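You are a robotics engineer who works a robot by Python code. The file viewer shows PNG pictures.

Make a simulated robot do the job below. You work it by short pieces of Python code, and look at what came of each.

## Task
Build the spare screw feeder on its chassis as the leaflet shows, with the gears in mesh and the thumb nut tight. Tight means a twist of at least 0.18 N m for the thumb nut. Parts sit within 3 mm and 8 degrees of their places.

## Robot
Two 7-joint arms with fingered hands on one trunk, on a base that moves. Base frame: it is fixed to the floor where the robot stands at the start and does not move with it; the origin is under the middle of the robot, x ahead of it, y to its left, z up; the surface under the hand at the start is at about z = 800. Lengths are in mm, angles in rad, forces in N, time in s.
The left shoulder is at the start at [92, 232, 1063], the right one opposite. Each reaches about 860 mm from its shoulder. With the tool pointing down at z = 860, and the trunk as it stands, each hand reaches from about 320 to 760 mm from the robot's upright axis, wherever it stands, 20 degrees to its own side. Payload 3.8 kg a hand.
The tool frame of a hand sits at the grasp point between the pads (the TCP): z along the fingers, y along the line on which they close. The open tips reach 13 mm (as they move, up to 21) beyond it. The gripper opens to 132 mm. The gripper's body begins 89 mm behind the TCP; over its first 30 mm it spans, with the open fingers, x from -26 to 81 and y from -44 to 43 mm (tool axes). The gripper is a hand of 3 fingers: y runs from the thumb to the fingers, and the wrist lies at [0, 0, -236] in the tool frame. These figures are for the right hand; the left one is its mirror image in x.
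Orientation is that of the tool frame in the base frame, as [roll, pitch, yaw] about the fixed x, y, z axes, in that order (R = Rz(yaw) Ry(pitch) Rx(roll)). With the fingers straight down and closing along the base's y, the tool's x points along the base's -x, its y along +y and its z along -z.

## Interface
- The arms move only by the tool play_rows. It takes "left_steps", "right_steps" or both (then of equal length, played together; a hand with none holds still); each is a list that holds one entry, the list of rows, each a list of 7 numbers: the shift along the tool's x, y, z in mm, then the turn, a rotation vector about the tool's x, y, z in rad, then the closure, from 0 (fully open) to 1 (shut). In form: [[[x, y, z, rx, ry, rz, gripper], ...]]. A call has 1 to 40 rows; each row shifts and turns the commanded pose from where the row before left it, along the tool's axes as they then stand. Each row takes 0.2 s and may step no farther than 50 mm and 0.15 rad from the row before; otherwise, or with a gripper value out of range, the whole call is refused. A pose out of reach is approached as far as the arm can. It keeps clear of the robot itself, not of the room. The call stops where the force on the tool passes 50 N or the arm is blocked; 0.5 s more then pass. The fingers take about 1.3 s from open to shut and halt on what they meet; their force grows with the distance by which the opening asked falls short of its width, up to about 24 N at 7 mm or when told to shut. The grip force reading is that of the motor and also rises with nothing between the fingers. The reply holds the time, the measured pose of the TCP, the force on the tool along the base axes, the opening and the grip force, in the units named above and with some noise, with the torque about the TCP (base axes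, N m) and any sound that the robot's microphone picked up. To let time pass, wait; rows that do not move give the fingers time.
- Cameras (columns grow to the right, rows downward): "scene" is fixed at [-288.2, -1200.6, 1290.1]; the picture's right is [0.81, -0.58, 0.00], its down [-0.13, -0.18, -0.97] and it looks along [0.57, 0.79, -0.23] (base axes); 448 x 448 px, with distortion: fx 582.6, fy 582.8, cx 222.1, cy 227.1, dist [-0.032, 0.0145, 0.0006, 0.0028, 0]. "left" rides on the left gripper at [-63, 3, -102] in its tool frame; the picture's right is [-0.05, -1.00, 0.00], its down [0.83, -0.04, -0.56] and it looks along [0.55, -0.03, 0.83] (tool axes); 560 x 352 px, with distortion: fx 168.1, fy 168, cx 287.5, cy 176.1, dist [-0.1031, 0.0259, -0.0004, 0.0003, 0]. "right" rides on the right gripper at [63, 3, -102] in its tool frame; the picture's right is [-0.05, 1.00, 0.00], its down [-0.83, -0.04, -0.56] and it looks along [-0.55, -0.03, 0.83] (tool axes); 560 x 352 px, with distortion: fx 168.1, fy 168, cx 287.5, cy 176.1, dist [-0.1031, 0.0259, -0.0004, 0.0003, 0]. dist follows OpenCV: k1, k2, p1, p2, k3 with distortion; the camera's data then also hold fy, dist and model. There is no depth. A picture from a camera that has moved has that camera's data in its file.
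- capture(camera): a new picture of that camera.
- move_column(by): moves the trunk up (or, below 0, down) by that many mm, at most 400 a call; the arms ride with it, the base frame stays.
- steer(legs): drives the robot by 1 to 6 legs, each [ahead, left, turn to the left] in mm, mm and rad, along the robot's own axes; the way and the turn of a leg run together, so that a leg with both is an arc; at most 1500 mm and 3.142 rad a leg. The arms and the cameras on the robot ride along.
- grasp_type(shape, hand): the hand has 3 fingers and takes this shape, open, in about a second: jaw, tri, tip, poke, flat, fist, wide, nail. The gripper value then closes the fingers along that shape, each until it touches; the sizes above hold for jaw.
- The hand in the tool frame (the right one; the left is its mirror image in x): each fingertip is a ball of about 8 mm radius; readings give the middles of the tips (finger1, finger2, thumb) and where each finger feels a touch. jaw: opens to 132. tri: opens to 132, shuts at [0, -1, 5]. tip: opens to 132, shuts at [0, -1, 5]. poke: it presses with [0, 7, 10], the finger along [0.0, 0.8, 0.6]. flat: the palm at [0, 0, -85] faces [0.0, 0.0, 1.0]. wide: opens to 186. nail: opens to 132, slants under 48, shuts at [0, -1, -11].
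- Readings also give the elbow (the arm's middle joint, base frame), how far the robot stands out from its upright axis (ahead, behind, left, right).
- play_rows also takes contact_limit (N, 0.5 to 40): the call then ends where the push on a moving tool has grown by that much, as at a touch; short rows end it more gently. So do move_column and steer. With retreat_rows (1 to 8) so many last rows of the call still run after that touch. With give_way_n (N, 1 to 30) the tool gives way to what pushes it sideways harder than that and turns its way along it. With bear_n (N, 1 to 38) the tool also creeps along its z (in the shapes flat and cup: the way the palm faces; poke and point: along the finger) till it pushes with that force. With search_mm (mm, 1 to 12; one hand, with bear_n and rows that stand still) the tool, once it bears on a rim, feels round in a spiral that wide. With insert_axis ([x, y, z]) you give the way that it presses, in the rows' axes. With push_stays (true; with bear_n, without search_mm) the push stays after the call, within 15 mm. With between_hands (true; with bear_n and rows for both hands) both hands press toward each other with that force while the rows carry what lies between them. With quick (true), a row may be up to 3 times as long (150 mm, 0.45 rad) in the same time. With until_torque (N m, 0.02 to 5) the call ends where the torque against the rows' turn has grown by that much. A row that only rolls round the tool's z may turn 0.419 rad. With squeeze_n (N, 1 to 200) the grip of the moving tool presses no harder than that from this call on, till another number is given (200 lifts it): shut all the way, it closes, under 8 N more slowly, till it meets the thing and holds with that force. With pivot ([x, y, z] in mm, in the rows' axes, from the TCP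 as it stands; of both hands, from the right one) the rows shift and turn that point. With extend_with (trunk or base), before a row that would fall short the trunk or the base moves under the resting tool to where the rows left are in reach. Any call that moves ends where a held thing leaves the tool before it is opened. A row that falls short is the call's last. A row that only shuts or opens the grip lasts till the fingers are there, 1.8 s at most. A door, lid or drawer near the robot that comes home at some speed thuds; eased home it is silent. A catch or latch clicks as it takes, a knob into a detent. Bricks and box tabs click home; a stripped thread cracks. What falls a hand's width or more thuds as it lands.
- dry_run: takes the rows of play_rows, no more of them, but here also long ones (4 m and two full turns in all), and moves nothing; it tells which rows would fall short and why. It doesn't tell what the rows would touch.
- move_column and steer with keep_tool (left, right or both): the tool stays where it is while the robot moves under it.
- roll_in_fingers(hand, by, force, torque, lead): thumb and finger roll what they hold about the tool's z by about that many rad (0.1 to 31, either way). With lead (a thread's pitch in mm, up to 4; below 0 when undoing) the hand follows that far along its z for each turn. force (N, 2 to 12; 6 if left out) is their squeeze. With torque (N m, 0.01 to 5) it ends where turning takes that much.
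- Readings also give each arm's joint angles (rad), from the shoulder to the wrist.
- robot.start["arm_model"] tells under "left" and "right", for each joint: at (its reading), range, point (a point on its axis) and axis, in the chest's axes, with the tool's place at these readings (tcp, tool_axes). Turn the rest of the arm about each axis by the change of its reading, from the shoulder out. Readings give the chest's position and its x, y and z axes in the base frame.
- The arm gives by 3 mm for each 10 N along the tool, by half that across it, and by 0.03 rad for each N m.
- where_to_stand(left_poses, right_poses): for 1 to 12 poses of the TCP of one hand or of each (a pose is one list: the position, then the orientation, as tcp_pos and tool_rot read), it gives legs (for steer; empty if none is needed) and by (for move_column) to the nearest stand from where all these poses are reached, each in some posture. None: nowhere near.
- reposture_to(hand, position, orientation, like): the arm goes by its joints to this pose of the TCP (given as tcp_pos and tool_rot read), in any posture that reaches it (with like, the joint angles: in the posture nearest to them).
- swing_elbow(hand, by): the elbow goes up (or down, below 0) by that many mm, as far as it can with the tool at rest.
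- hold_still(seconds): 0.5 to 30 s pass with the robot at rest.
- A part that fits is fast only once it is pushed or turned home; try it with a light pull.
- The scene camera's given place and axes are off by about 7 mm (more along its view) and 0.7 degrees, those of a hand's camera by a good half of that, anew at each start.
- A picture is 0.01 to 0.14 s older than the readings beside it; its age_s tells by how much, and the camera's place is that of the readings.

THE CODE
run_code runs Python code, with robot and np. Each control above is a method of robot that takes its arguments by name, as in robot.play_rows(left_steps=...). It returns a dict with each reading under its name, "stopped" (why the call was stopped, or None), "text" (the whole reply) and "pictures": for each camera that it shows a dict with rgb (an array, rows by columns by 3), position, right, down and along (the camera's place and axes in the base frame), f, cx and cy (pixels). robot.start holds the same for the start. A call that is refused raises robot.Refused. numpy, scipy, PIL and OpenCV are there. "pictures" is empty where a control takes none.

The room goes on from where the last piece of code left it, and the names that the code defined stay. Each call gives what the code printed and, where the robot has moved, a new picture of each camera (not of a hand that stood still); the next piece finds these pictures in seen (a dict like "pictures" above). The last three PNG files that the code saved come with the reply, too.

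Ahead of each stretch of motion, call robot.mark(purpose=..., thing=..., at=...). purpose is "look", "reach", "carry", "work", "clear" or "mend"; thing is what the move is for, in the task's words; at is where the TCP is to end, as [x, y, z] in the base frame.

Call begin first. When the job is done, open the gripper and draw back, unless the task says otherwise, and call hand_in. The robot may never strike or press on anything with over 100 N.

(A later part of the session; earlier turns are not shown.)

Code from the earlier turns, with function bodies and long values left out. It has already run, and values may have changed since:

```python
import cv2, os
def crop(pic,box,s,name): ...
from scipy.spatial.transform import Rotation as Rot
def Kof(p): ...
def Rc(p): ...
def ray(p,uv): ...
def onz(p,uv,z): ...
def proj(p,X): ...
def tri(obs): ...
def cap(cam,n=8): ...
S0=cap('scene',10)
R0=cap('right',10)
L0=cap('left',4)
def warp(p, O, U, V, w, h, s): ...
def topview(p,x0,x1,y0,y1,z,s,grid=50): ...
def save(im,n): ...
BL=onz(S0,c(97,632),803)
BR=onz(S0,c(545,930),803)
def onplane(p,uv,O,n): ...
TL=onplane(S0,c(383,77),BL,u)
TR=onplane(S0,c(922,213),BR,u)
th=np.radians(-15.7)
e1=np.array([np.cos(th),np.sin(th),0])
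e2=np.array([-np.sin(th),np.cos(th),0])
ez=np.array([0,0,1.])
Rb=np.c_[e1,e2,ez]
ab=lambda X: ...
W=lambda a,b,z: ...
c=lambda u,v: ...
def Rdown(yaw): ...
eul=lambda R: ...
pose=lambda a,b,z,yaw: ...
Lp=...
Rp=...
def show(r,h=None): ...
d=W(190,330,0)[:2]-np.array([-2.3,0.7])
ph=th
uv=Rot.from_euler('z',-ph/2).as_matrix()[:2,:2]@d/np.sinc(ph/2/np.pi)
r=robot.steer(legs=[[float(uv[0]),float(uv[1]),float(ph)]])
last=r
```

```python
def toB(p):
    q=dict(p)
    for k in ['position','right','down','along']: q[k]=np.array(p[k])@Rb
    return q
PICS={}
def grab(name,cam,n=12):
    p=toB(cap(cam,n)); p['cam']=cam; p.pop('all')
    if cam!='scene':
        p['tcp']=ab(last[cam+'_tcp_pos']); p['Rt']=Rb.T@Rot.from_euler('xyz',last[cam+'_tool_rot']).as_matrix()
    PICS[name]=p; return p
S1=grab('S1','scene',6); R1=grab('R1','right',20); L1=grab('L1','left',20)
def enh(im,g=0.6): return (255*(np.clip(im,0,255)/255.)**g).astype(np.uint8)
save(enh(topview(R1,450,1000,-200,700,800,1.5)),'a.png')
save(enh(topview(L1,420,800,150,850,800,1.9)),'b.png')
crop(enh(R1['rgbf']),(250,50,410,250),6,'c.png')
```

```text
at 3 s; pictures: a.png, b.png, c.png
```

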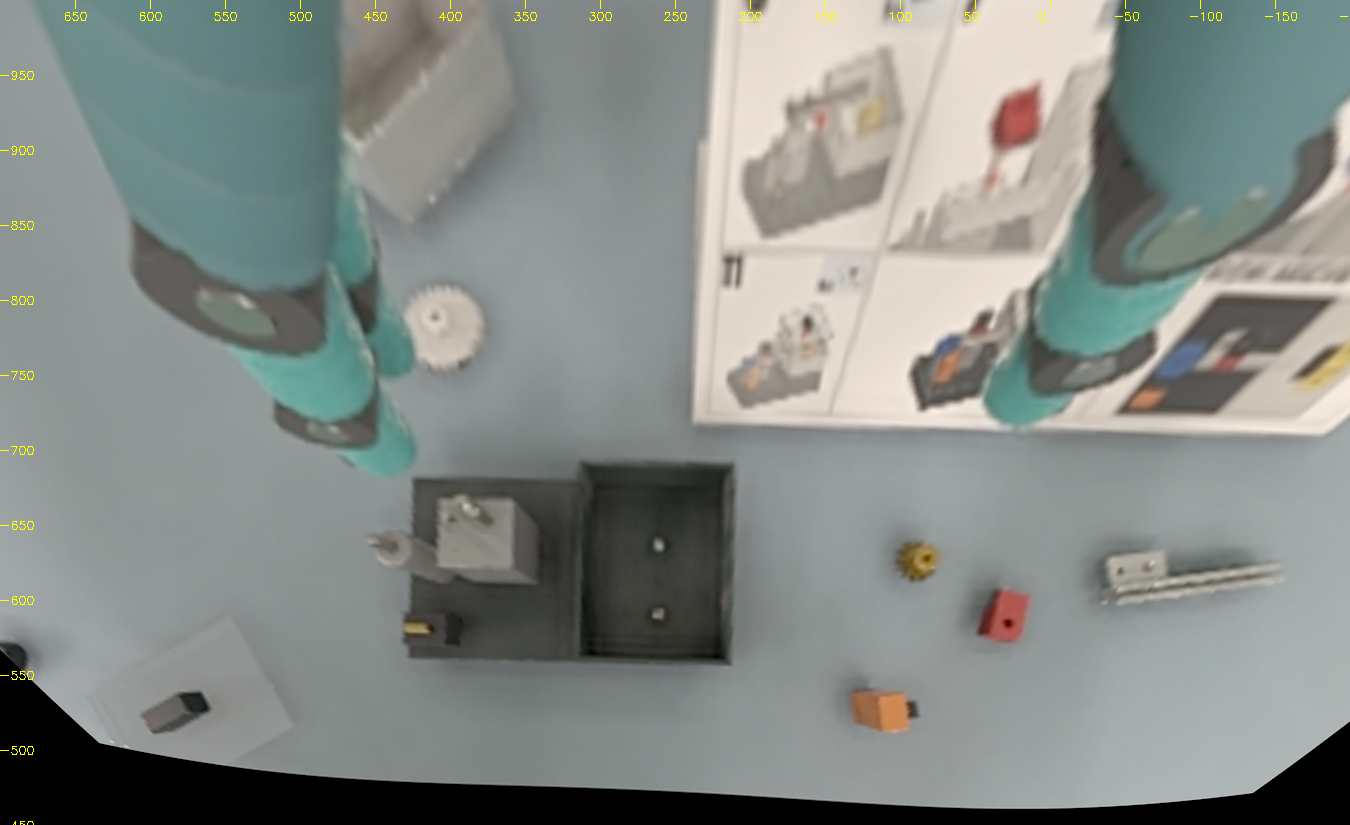

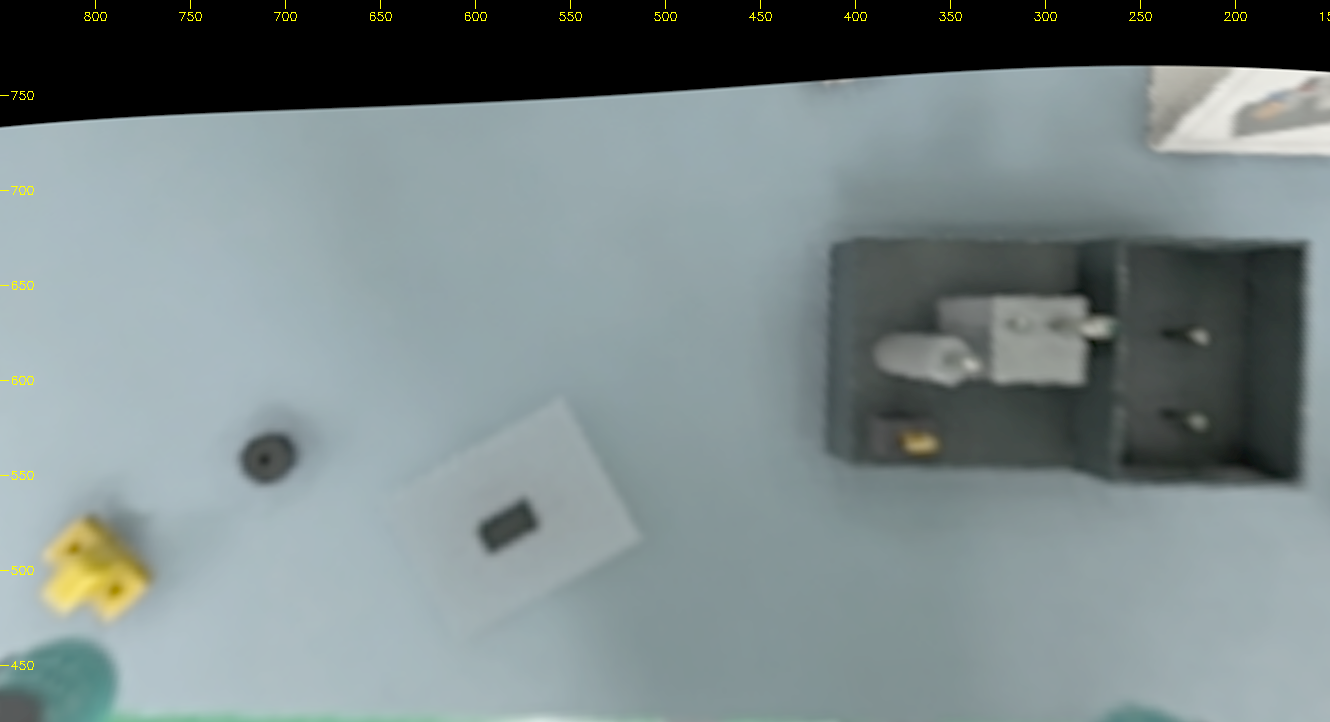

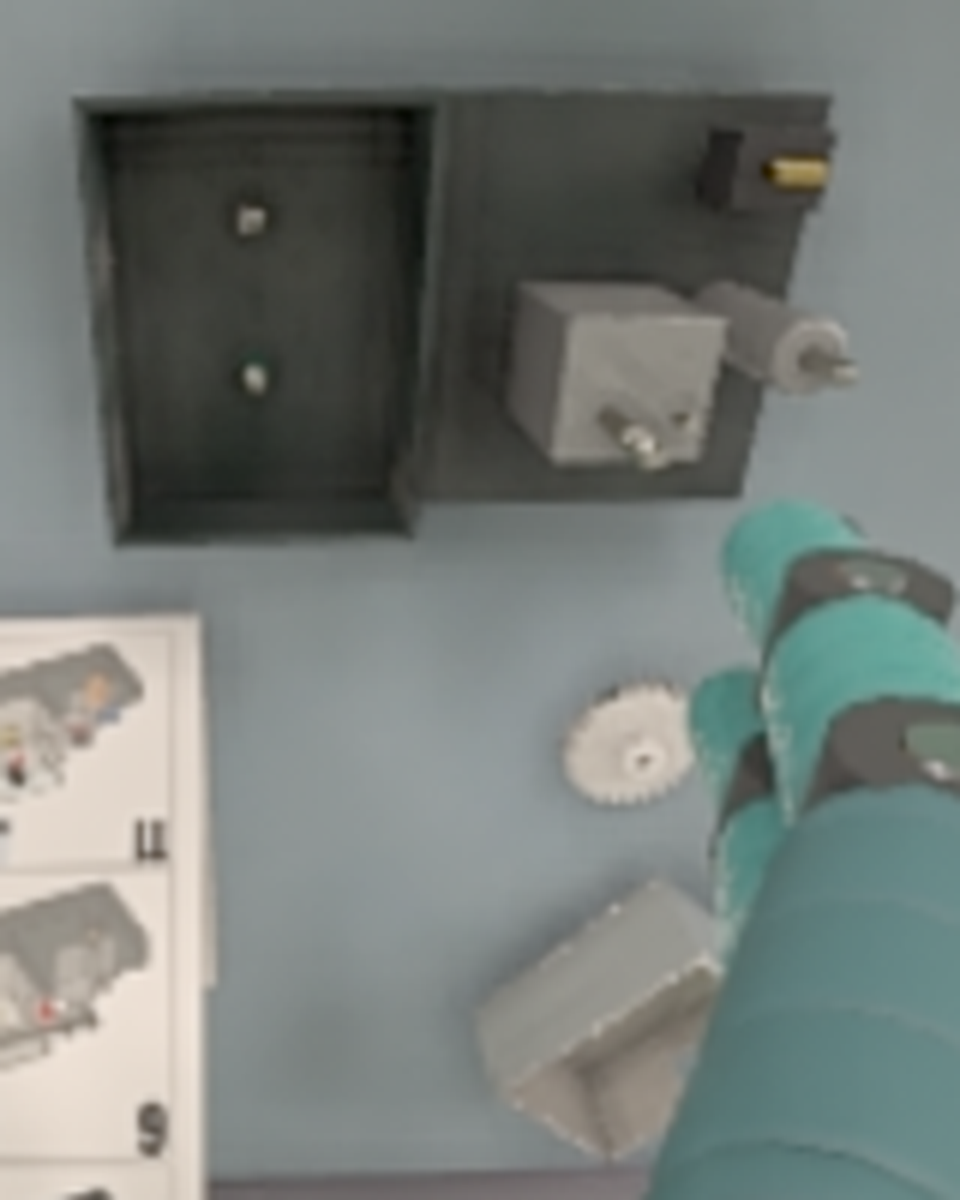

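```python
from scipy.interpolate import PchipInterpolator
from scipy.spatial.transform import Slerp
D0=np.diag([-1.,1,-1])
def RD(yaw=0,pitch=0,roll=0):
    # bench frame; deg. pitch>0: fingers lean ahead (+a); roll>0: fingers lean to +b
    return Rot.from_euler('y',-np.radians(pitch)).as_matrix()@Rot.from_euler('x',np.radians(roll)).as_matrix()@Rot.from_euler('z',np.radians(yaw)).as_matrix()@D0
def cur(h,r=None):
    r=r or last
    return ab(r[h+'_tcp_pos']), Rb.T@Rot.from_euler('xyz',r[h+'_tool_rot']).as_matrix()
G={'left':0.,'right':0.}
def path(h,wps,n=None,v=38,w=0.12,start=None):
    # wps: (pos,R or None,grip or None); returns list of (p,R,g)
    p0,R0_=start or cur(h); Ps=[p0];Rs=[R0_];gs=[G[h]]
    for wp in wps:
        wp=list(wp)+[None]*(3-len(wp))
        Ps.append(np.array(wp[0],float)); Rs.append(Rs[-1] if wp[1] is None else wp[1]); gs.append(gs[-1] if wp[2] is None else wp[2])
    T=[0]
    for i in range(1,len(Ps)):
        T.append(T[-1]+max(np.linalg.norm(Ps[i]-Ps[i-1])/v,Rot.from_matrix(Rs[i-1].T@Rs[i]).magnitude()/w,0.3))
    T=np.array(T); f=PchipInterpolator(T,np.array(Ps)); sl=Slerp(T,Rot.from_matrix(np.array(Rs)))
    n0=n or int(np.ceil(T[-1]+1.2))
    while True:
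        wt=np.ones(n0)
        if n0>=3: wt[0]=.5; wt[-1]=.4
        if n0>=6: wt[1]=.85; wt[-2]=.75
        t=np.minimum(np.cumsum(wt)/wt.sum()*T[-1],T[-1])
        out=[(f(x),sl(x).as_matrix(),float(np.interp(x,T,gs))) for x in t]
        rows=torows(p0,R0_,out); a=np.array(rows)
        if np.linalg.norm(a[:,:3],axis=1).max()<49.5 and np.linalg.norm(a[:,3:6],axis=1).max()<0.149: return rows
        n0+=1
def torows(p,R,out):
    rows=[]
    for q,Q,g in out:
        rows.append([float(x) for x in list(R.T@(q-p))+list(Rot.from_matrix(R.T@Q).as_rotvec())+[min(1,max(0,g))]]); p,R=q,Q
    return rows
def plan(L=None,R=None,**kw):
    a={}
    if L: a['left']=path('left',L,**kw)
    if R: a['right']=path('right',R,**kw)
    if L and R:
        while len(a['left'])!=len(a['right']):
            n=max(len(a['left']),len(a['right'])); k=dict(kw); k['n']=n
            a['left']=path('left',L,**k); a['right']=path('right',R,**k)
    return a
def dry(a):
    r=robot.dry_run(**{h+'_steps':[v] for h,v in a.items()}); print('dry:',len(list(a.values())[0]),'rows;',r['text']); return r
def play(a,**kw):
    global last
    r=robot.play_rows(**{h+'_steps':[v] for h,v in a.items()},**kw); last=r
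    for h,v in a.items(): G[h]=v[-1][6]
    show(r,list(a)[0] if len(a)==1 else None)
    ex=[l for l in r['text'].split('\n') if not l.startswith(('left_','right_','trunk','robot x','stands','chest'))]
    print(ex); return r
def mark(p,t,X): robot.mark(purpose=p,thing=t,at=[round(float(x),1) for x in Rb@np.array(X,float)])
RL=RD(0,27.4); camp=np.array([796,-75,950])+172*np.array([-.874,0,.486]); tc=camp-RL@np.array([63,3,-102.]); print(tc)
a=plan(R=[(tc,RL)]); dry(a)
```

```text
[748.5 -78.  972. ]
dry: 11 rows; every row is in reach
right fingertips at the last pose, as now bent (base frame): [[712.0, -204.0, 963.0], [732.0, -210.0, 974.0], [681.0, -350.0, 970.0]]
at 3 s; pictures: scene
```

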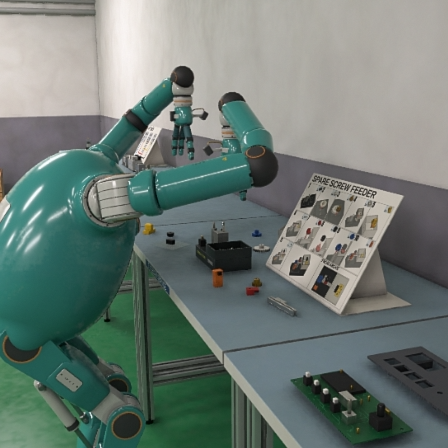

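```python
mark('look','leaflet',tc); play(a)
R2=grab('R2','right',24)
O=np.array([859.5,233.3,1064.5]); U=np.array([0,-1.,0]); V=np.array([-.4856,0,-.8742])
save(warp(R2,O,U,V,407,300,3.2),'a.png')
save(warp(R2,O+U*225+V*20,U,V,185,190,6),'b.png')
save(warp(R2,O+U*70+V*195,U,V,340,105,4.5),'c.png')
```

```text
stopped: None
right ab [749.5 -77.2 972.9] F [-0.4  0.5  0.3] T [0.0, 0.0, -0.03] w 131.6 gf 0.1 q [1.8, 1.84, -1.05, 1.87, 1.62, -1.28, -1.01]
['clock: 6.0', "right joints allow a turn about the tool's z of: [4.014, -1.92]"]
at 6 s; pictures: scene, right, a.png, b.png, c.png
```

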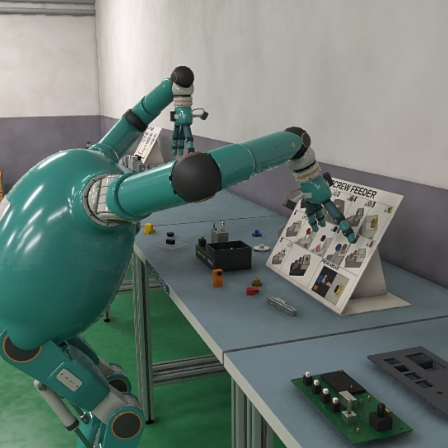

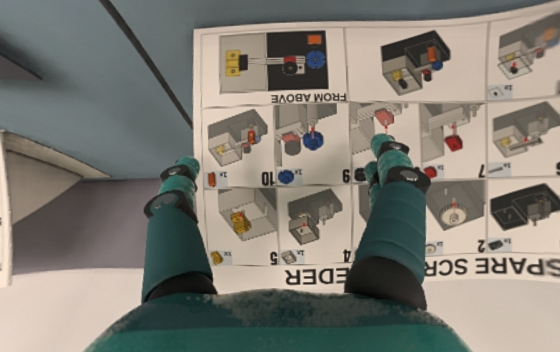

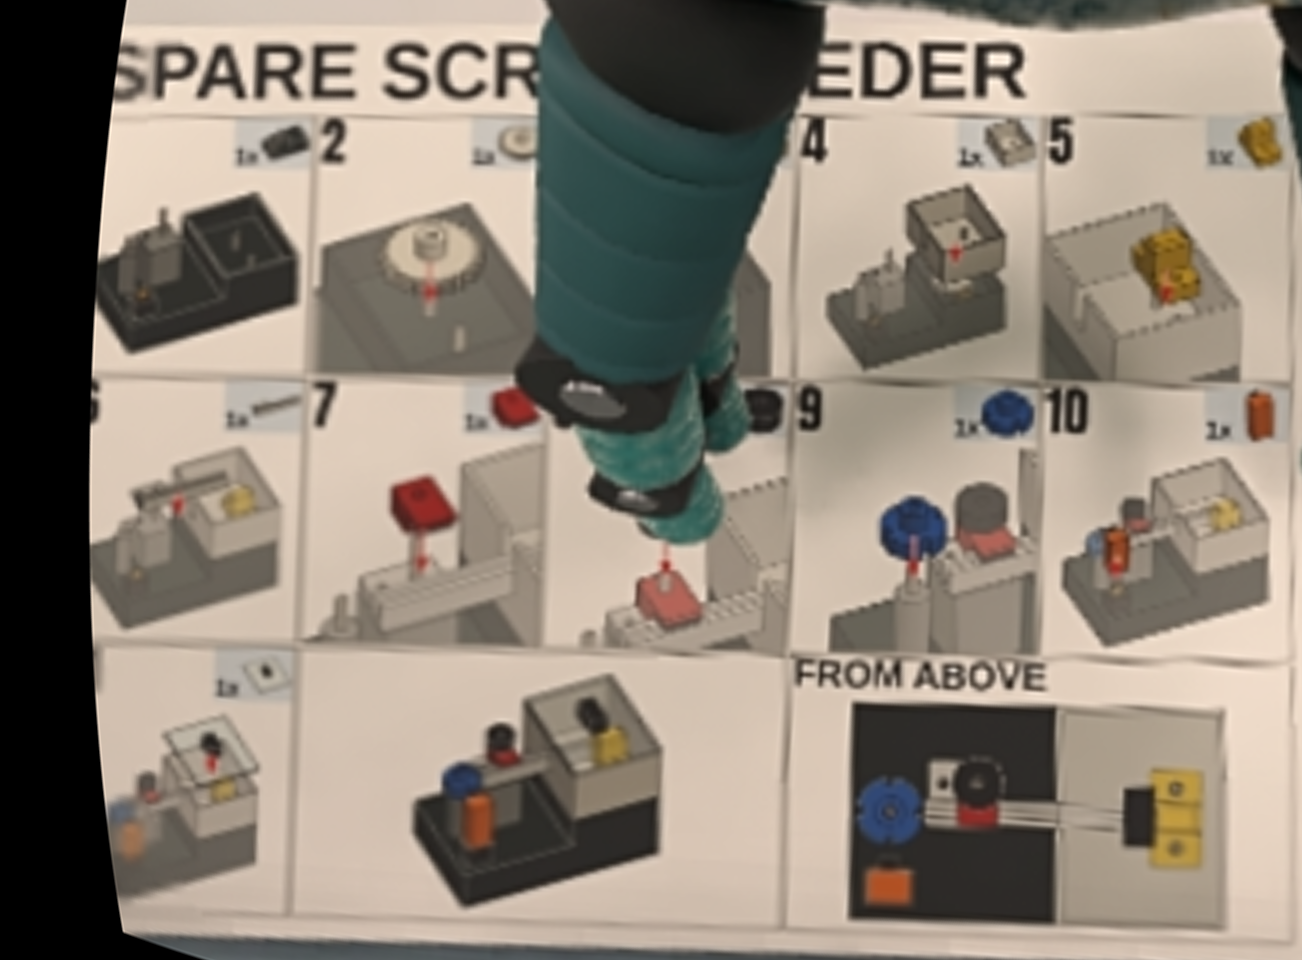

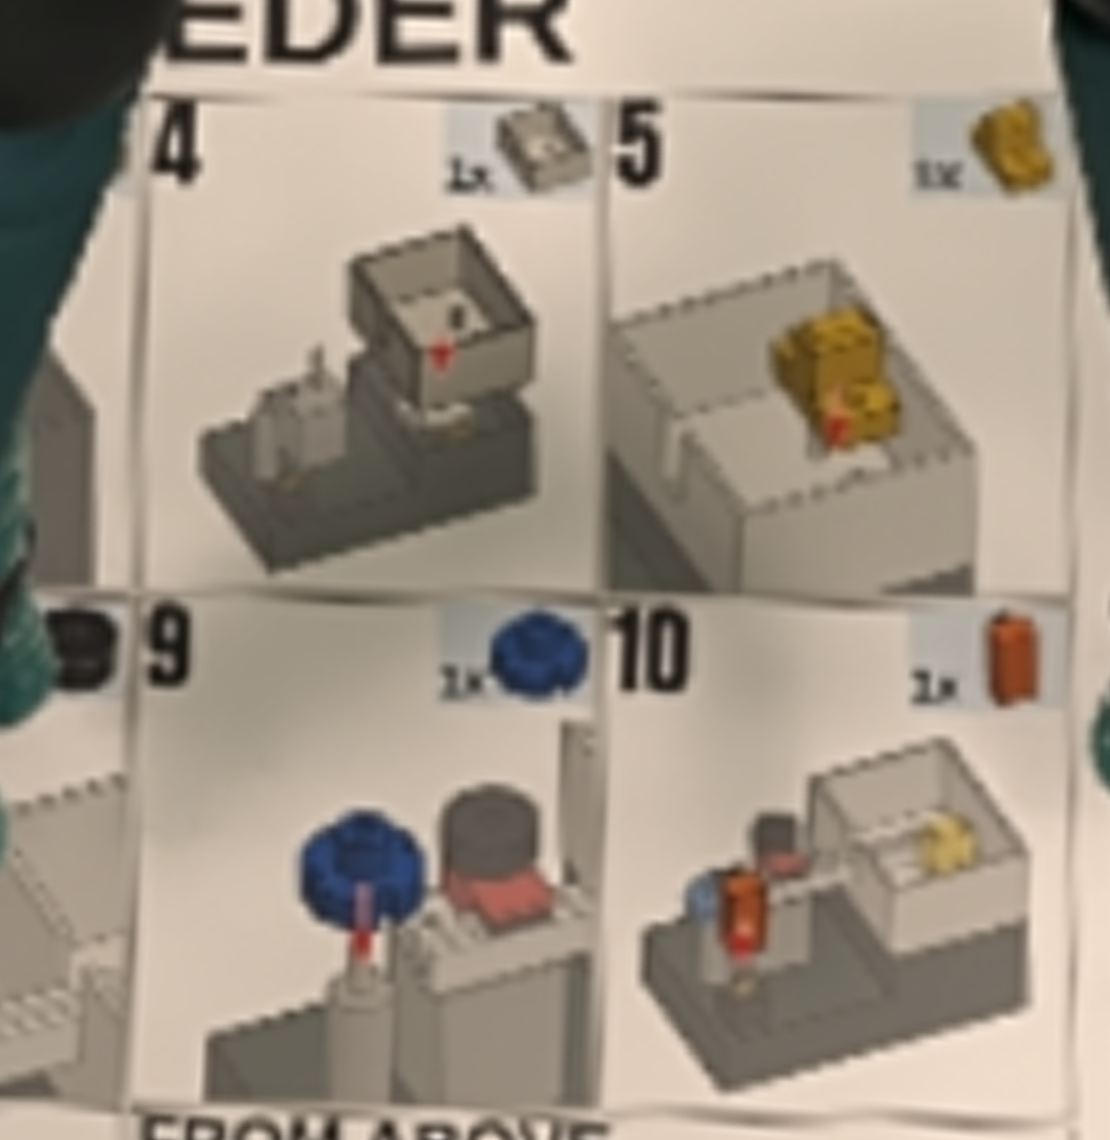

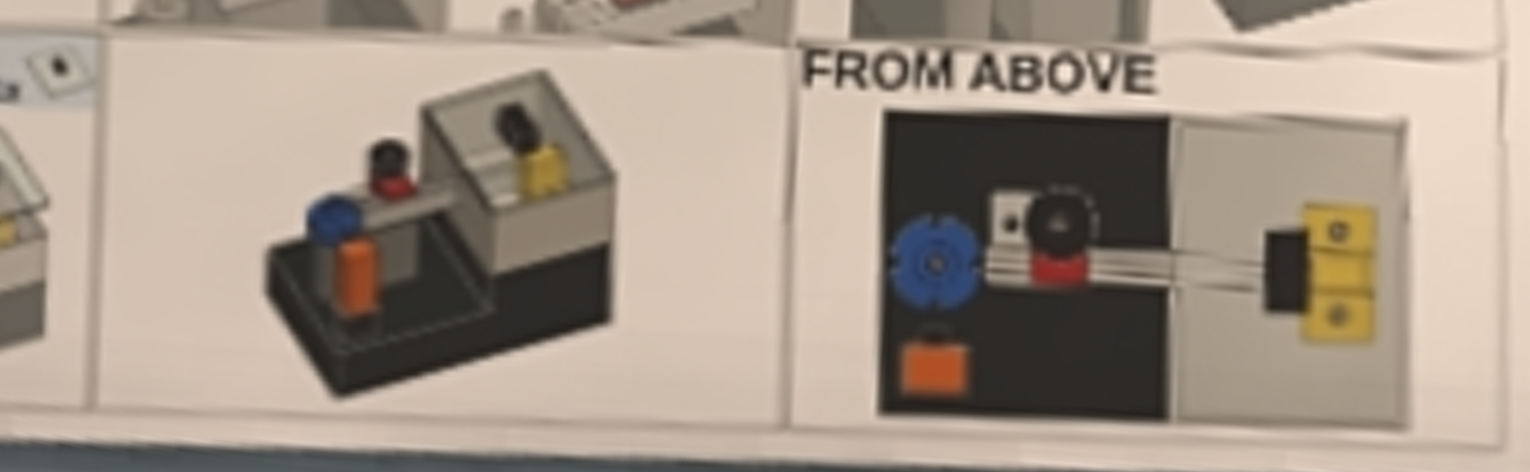

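```python
im=warp(R2,O+U*255+V*210,U,V,140,90,9); save(enh(im,.8),'a.png')
save(enh(warp(R2,O+U*320+V*30,U,V,90,90,10),.8),'b.png')
save(enh(warp(R2,O+U*20+V*110,U,V,160,100,8),.8),'c.png')
```

```text
at 6 s; pictures: a.png, b.png, c.png
```

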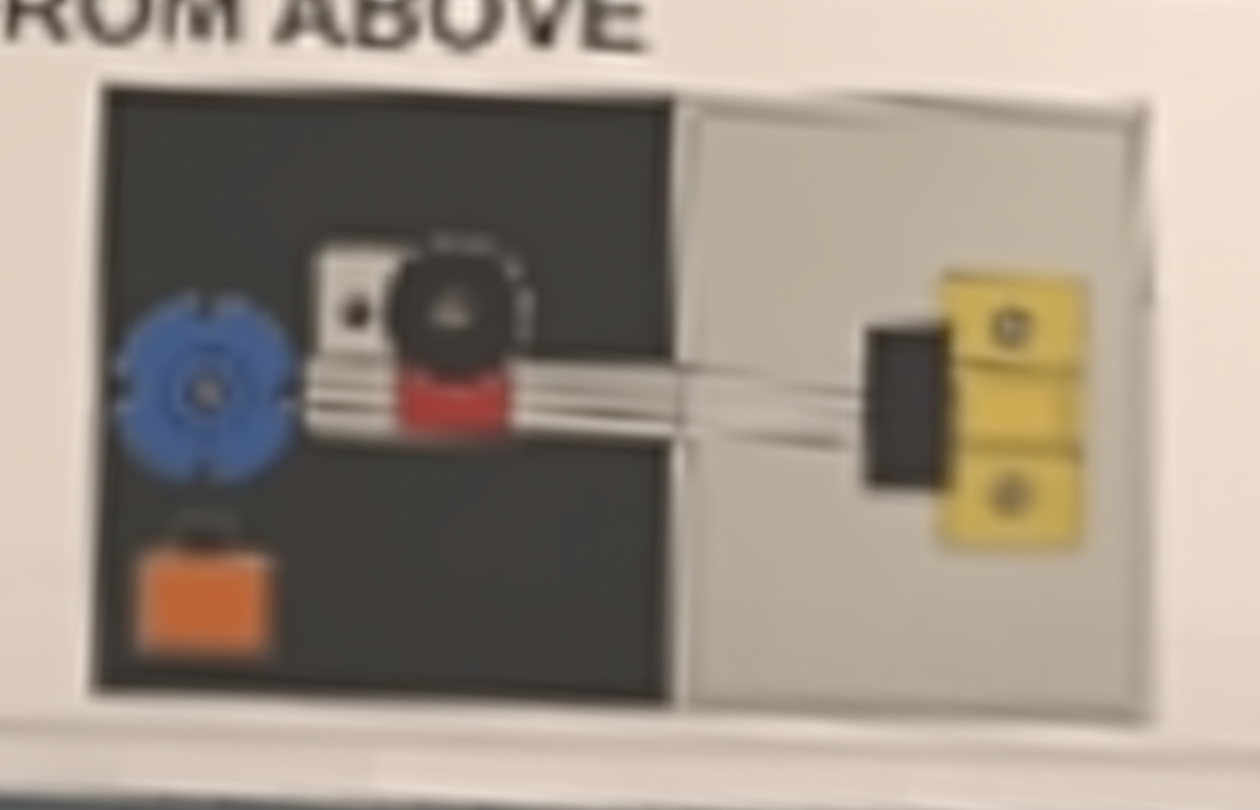

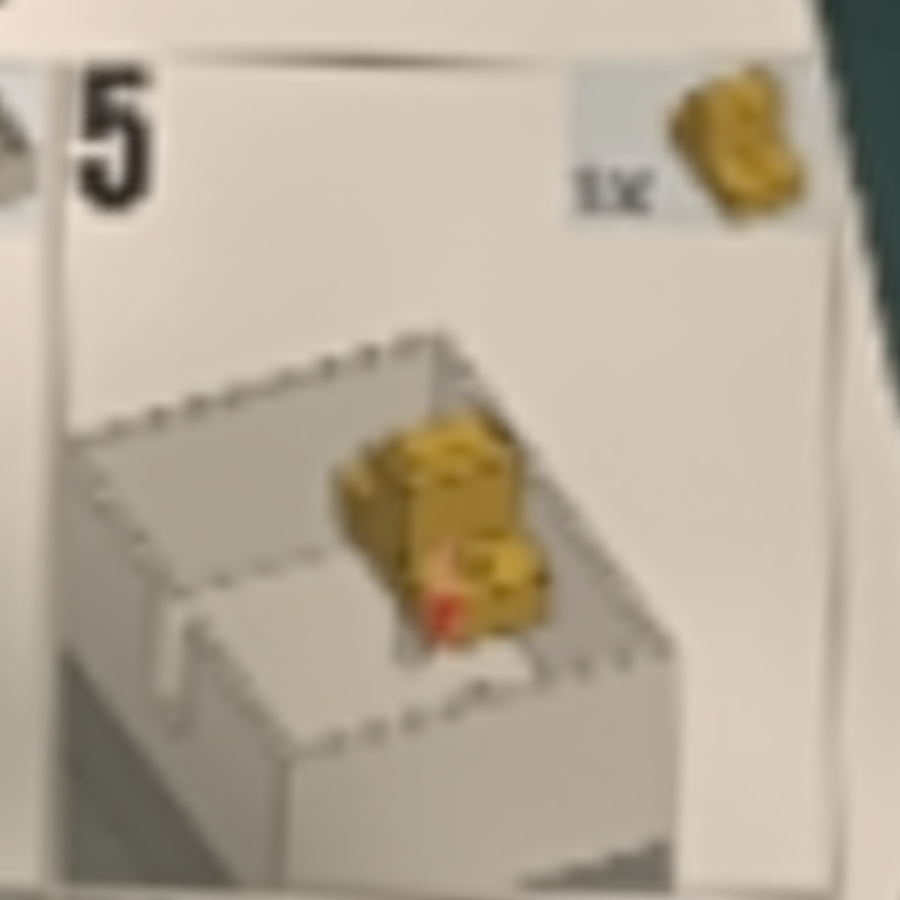

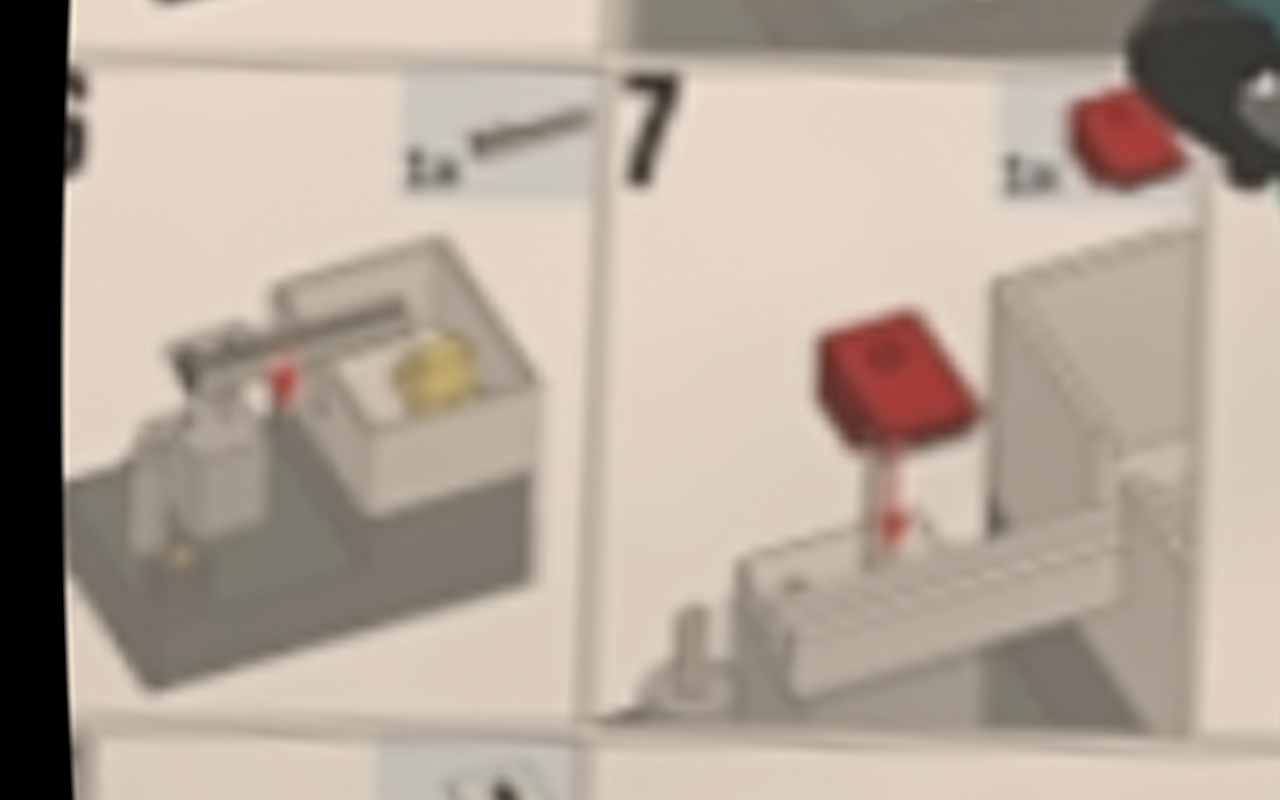

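```python
np.set_printoptions(precision=2,suppress=True,linewidth=160)
ps=[robot.capture(camera='right')['pictures']['right'] for i in range(6)]
print([p['position'].tolist() for p in ps]); print([p['along'].tolist() for p in ps]); print(ps[0].keys())
for n in ['R1','R2','L1']:
    p=PICS[n]; print(n,p['Rt'].T@(p['position']-p['tcp']),np.round(Rc(p)@p['Rt'],4).tolist())
def tview(p,box,s,pts=[],g=.8,circ=[]):
    im=enh(p['rgbf'],g); x0,y0,x1,y1=box
    M=np.array([[s,0,-(x0)*s],[0,s,-(y0)*s]],float)
    out=cv2.warpAffine(im,M,(int((x1-x0)*s),int((y1-y0)*s)),flags=cv2.INTER_CUBIC)
    for q in pts:
        cv2.circle(out,(int((q[0]-x0)*s*16),int((q[1]-y0)*s*16)),20,(255,0,255),-1,cv2.LINE_AA,4)
    return out
def ball(p,X,r,n=24):
    d=X-p['position']; L=np.linalg.norm(d); d=d/L; u=np.cross(d,[.3,.5,.7]); u/=np.linalg.norm(u); v=np.cross(d,u)
    t=np.linspace(0,2*np.pi,n,endpoint=False); rr=r*L/np.sqrt(L*L-r*r)
    return proj(p,X+rr*(np.cos(t)[:,None]*u+np.sin(t)[:,None]*v))
outs=[]
for p,tips in [(R1,[[12,74,5],[-12,74,5],[0,-75.2,4.7]]),(L1,[[12,74,5],[-12,74,5],[0,-75.2,4.7]])]:
    pts=np.vstack([ball(p,p['tcp']+p['Rt']@np.array(t),8) for t in tips])
    outs.append(np.hstack([tview(p,(145,125,215,205),8,pts),tview(p,(355,125,425,205),8,pts)]))
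save(np.vstack(outs),'a.png')
```

```text
[[601.9, -246.0, 1034.4], [601.9, -246.0, 1034.4], [601.9, -246.0, 1034.4], [601.9, -246.0, 1034.4], [601.9, -246.0, 1034.4], [601.9, -246.0, 1034.4]]
[[0.8337, -0.2675, -0.483], [0.8337, -0.2675, -0.483], [0.8337, -0.2675, -0.483], [0.8337, -0.2675, -0.483], [0.8337, -0.2675, -0.483], [0.8337, -0.2675, -0.483]]
dict_keys(['position', 'right', 'down', 'along', 'f', 'cx', 'cy', 'fy', 'dist', 'model', 'age_s', 'rgb'])
R1 [  61.96    3.2  -102.76] [[-0.0522, 0.9987, 0.0018], [-0.8296, -0.0424, -0.5566], [-0.5558, -0.0306, 0.8308]]
R2 [  63.53    2.98 -102.3 ] [[-0.0532, 0.9986, 0.0007], [-0.8309, -0.0439, -0.5547], [-0.5539, -0.0301, 0.832]]
L1 [ -62.3    4.  -101.6] [[-0.0511, -0.9988, -0.0012], [0.8306, -0.0418, -0.5552], [0.5545, -0.0293, 0.8317]]
at 6 s; pictures: a.png
```

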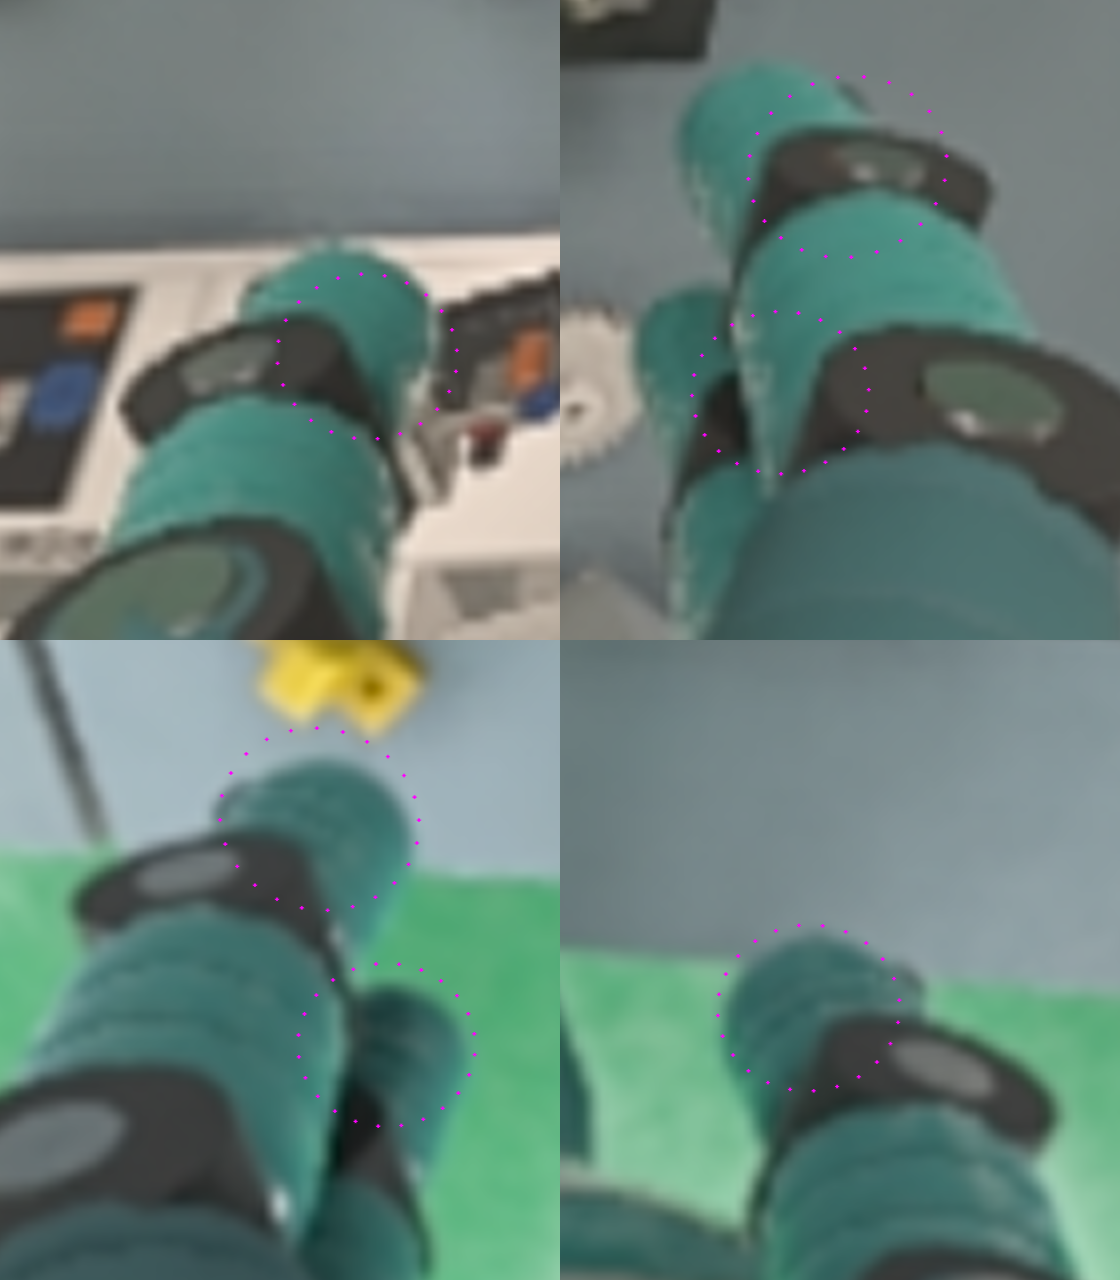

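```python
a=plan(L=[((772,398,885),RD(50),0.68)],R=[((650,20,935),RD(0,8),0.4),((623,88,880),RD(0),0.68)])
r=dry(a)
if 'every row is in reach' in r['text']:
    mark('reach','white gear',(772,398,885)); play(a)
    print(last['left_fingertips'],last['right_fingertips'])
    R3=grab('R3','right',20); L3=grab('L3','left',20); S3=grab('S3','scene',4)
    crop(S3,(120,90,330,300),5,'a.png')
```

```text
dry: 10 rows; every row is in reach
left fingertips at the last pose, as now bent (base frame): [[819.0, 241.0, 880.0], [799.0, 228.0, 880.0], [893.0, 111.0, 881.0]]
right fingertips at the last pose, as now bent (base frame): [[631.0, -10.0, 875.0], [654.0, -16.0, 875.0], [602.0, -156.0, 876.0]]
stopped: None
left ab [772.14 397.16 884.4 ] F [ 0.97 -0.14  0.  ] T [-0.01, -0.003, 0.0] w 39.1 gf 0.1 q [2.22, 0.8, -1.47, 1.36, -1.34, 1.55, 0.33]
right ab [622.01  89.04 879.4 ] F [-0.22  0.04  0.  ] T [0.005, -0.019, -0.01] w 38.6 gf 0.1 q [1.9, 1.52, -1.16, 2.17, 1.79, -1.58, -0.45]
['clock: 8.6', "left joints allow a turn about the tool's z of: [3.316, -3.142]", "right joints allow a turn about the tool's z of: [3.491, -2.443]"]
[[-11.3, 28.2, 4.9], [11.9, 26.7, 4.6], [0.0, -27.5, 3.1]] [[12.4, 25.0, 4.0], [-12.7, 25.3, 4.0], [0.4, -24.7, 2.6]]
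at 9 s; pictures: scene, right, left, a.png
```

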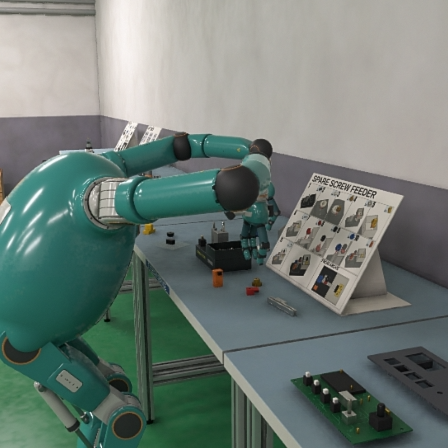

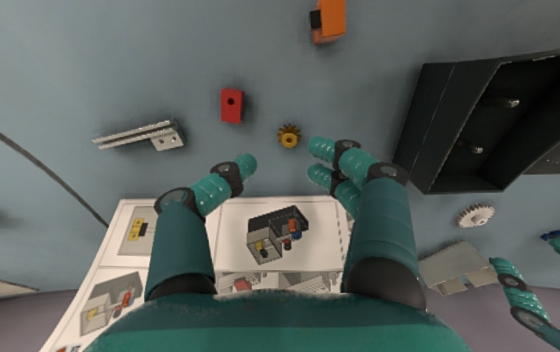

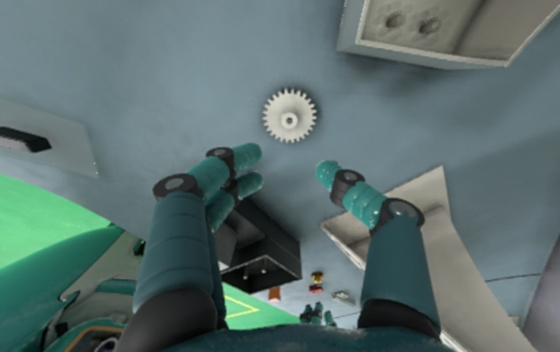

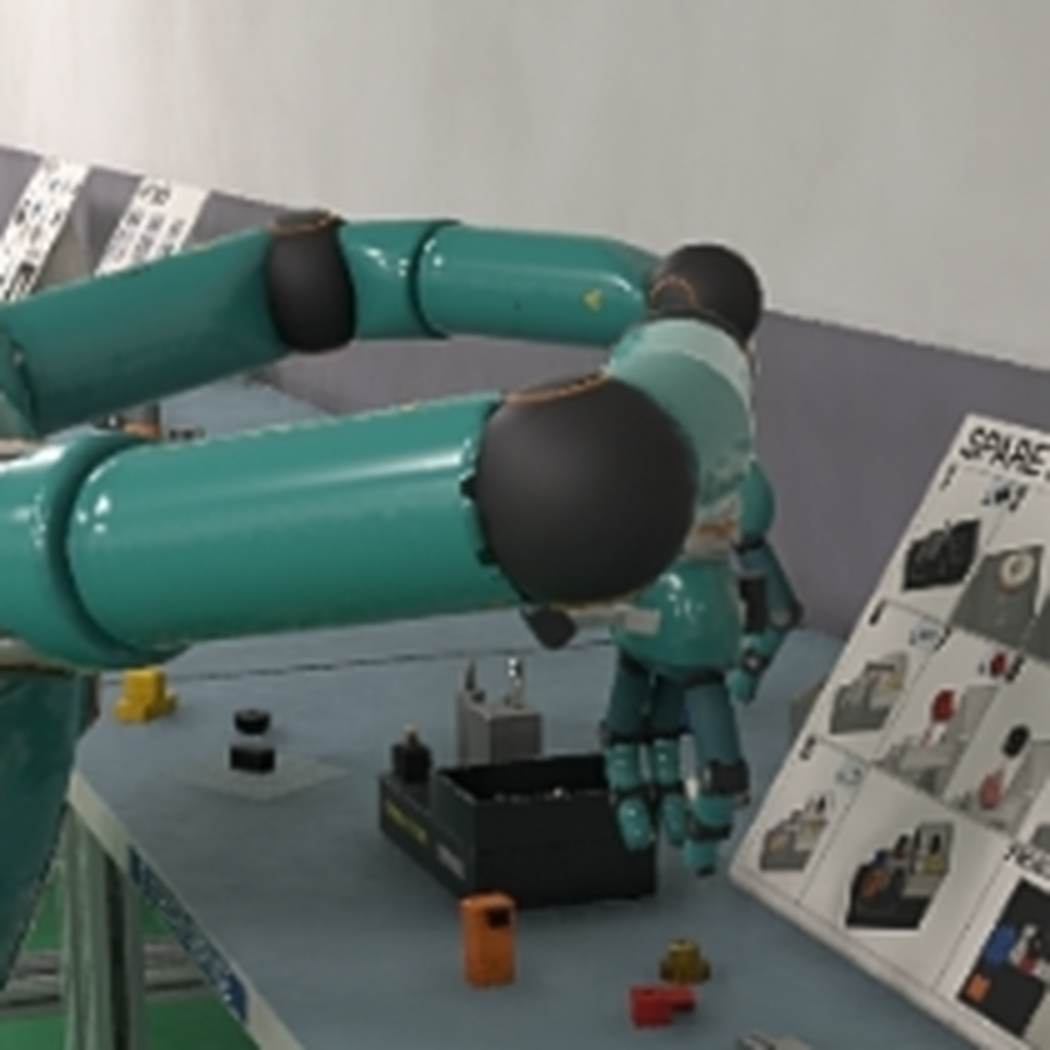

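```python
def zoom(p,x0,y0,w,h,s,pts=[],g=.7,lines=[],stretch=False):
    f=p['rgbf']
    if stretch:
        sub=f[max(0,int(y0)):int(y0+h),max(0,int(x0)):int(x0+w)]; lo,hi=np.percentile(sub,[0.2,99.8]); f=(f-lo)/(hi-lo)*255
    M=np.array([[s,0,-x0*s],[0,s,-y0*s]],float)
    out=enh(cv2.warpAffine(f.astype(np.float32),M,(int(w*s),int(h*s)),flags=cv2.INTER_CUBIC),g).copy()
    for q in pts: cv2.circle(out,(int((q[0]-x0)*s*16),int((q[1]-y0)*s*16)),24,(255,0,255),-1,cv2.LINE_AA,4)
    for l in lines: cv2.polylines(out,[((np.array(l)-[x0,y0])*s*16).astype(np.int32)],False,(255,0,255),1,cv2.LINE_AA,4)
    return out
save(zoom(R1,250,55,150,140,8),'a.png')
save(zoom(L1,335,45,140,90,9),'b.png')
save(zoom(R3,380,45,180,200,6),'c.png')
```

```text
at 9 s; pictures: a.png, b.png, c.png
```

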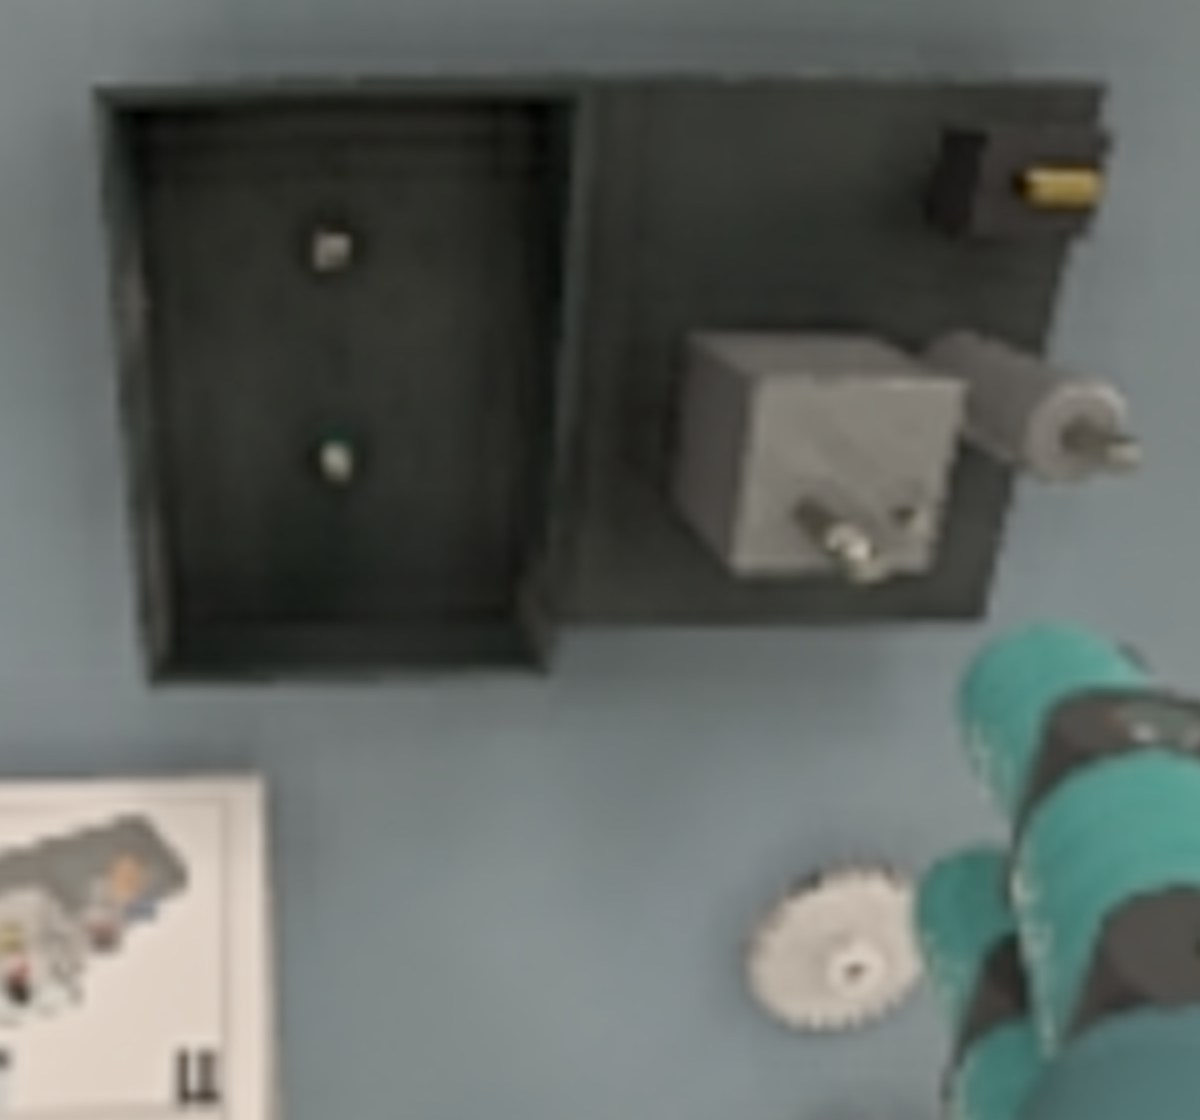

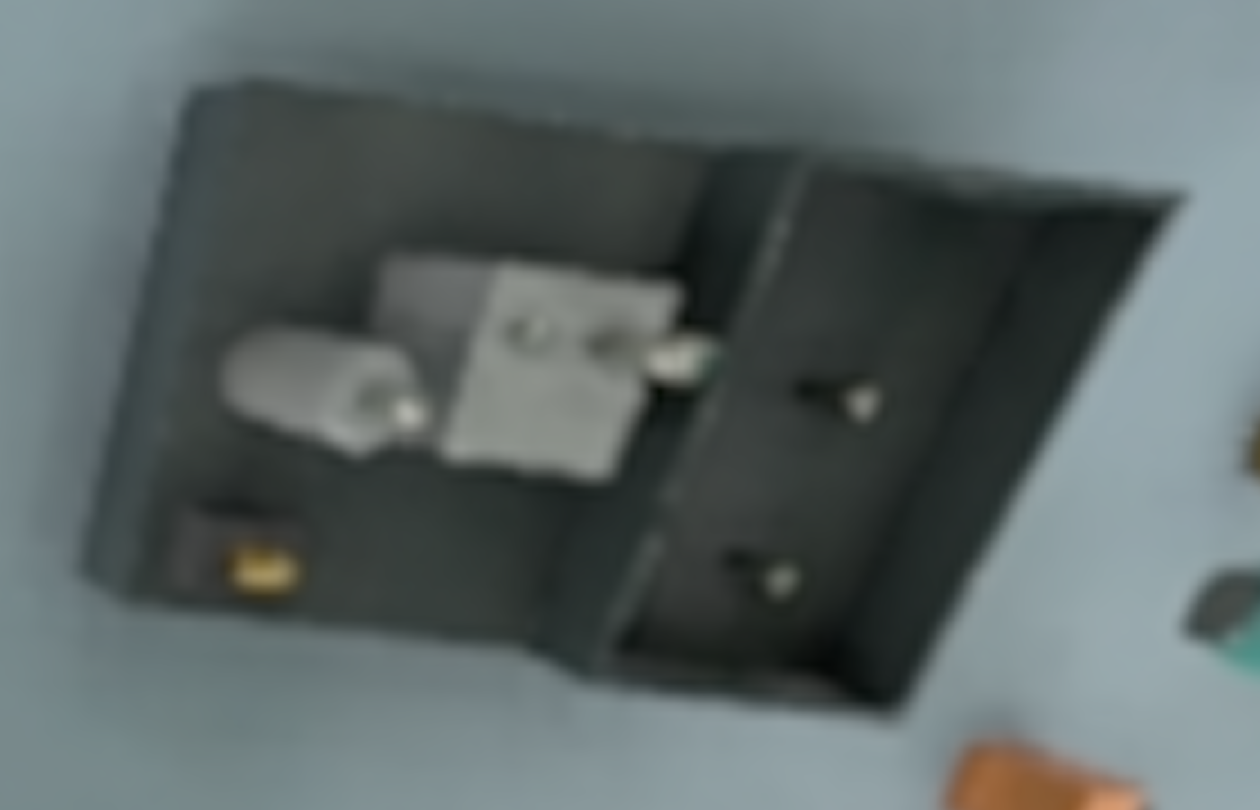

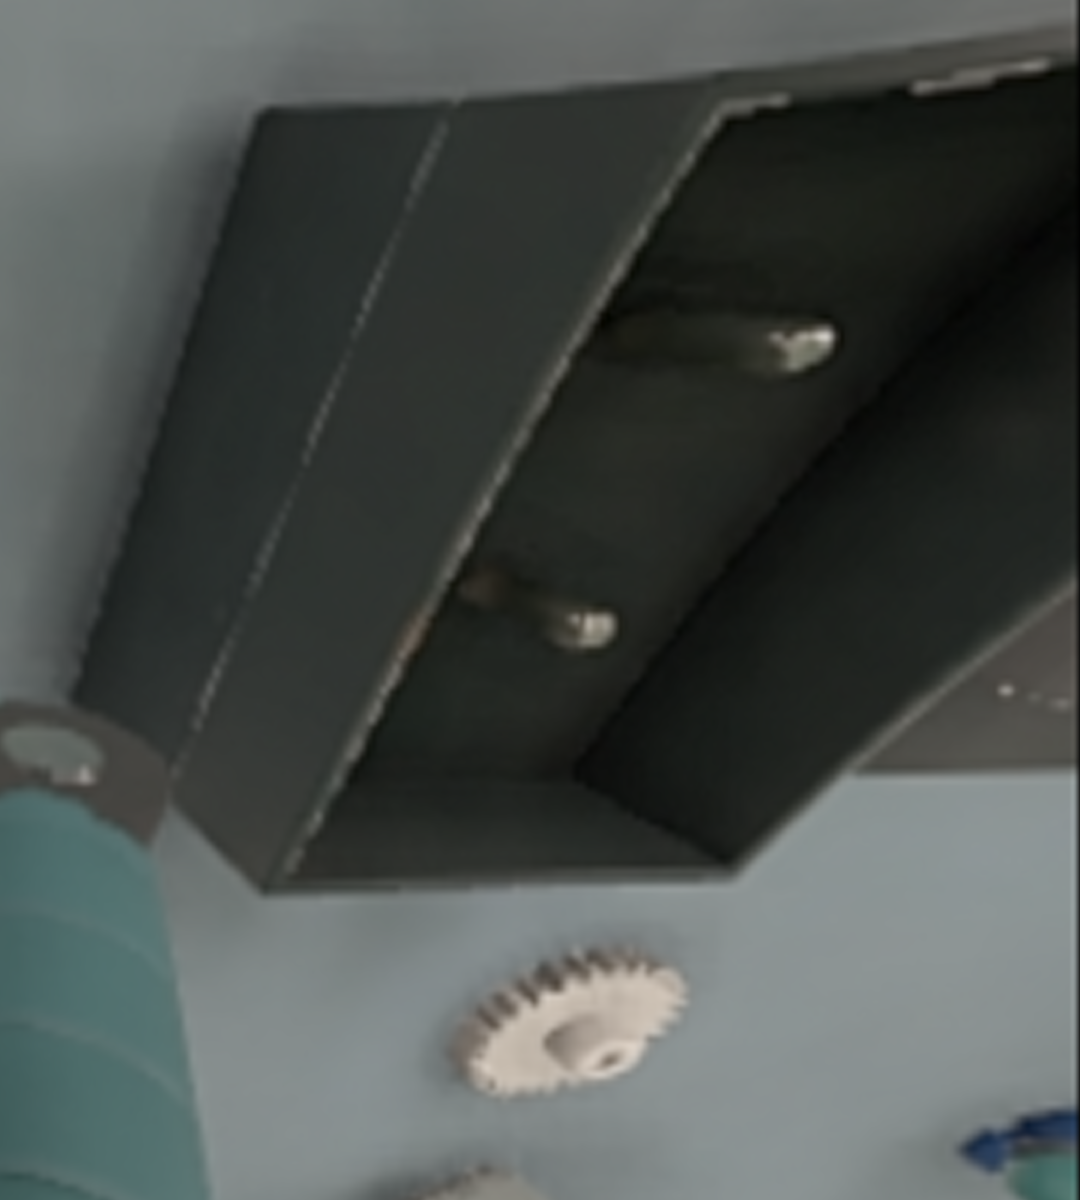

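```python
save(zoom(L3,220,75,130,130,9),'a.png')
save(zoom(R3,210,75,150,120,8),'b.png')
save(zoom(L3,205,190,140,125,8),'c.png')
```

```text
at 9 s; pictures: a.png, b.png, c.png
```

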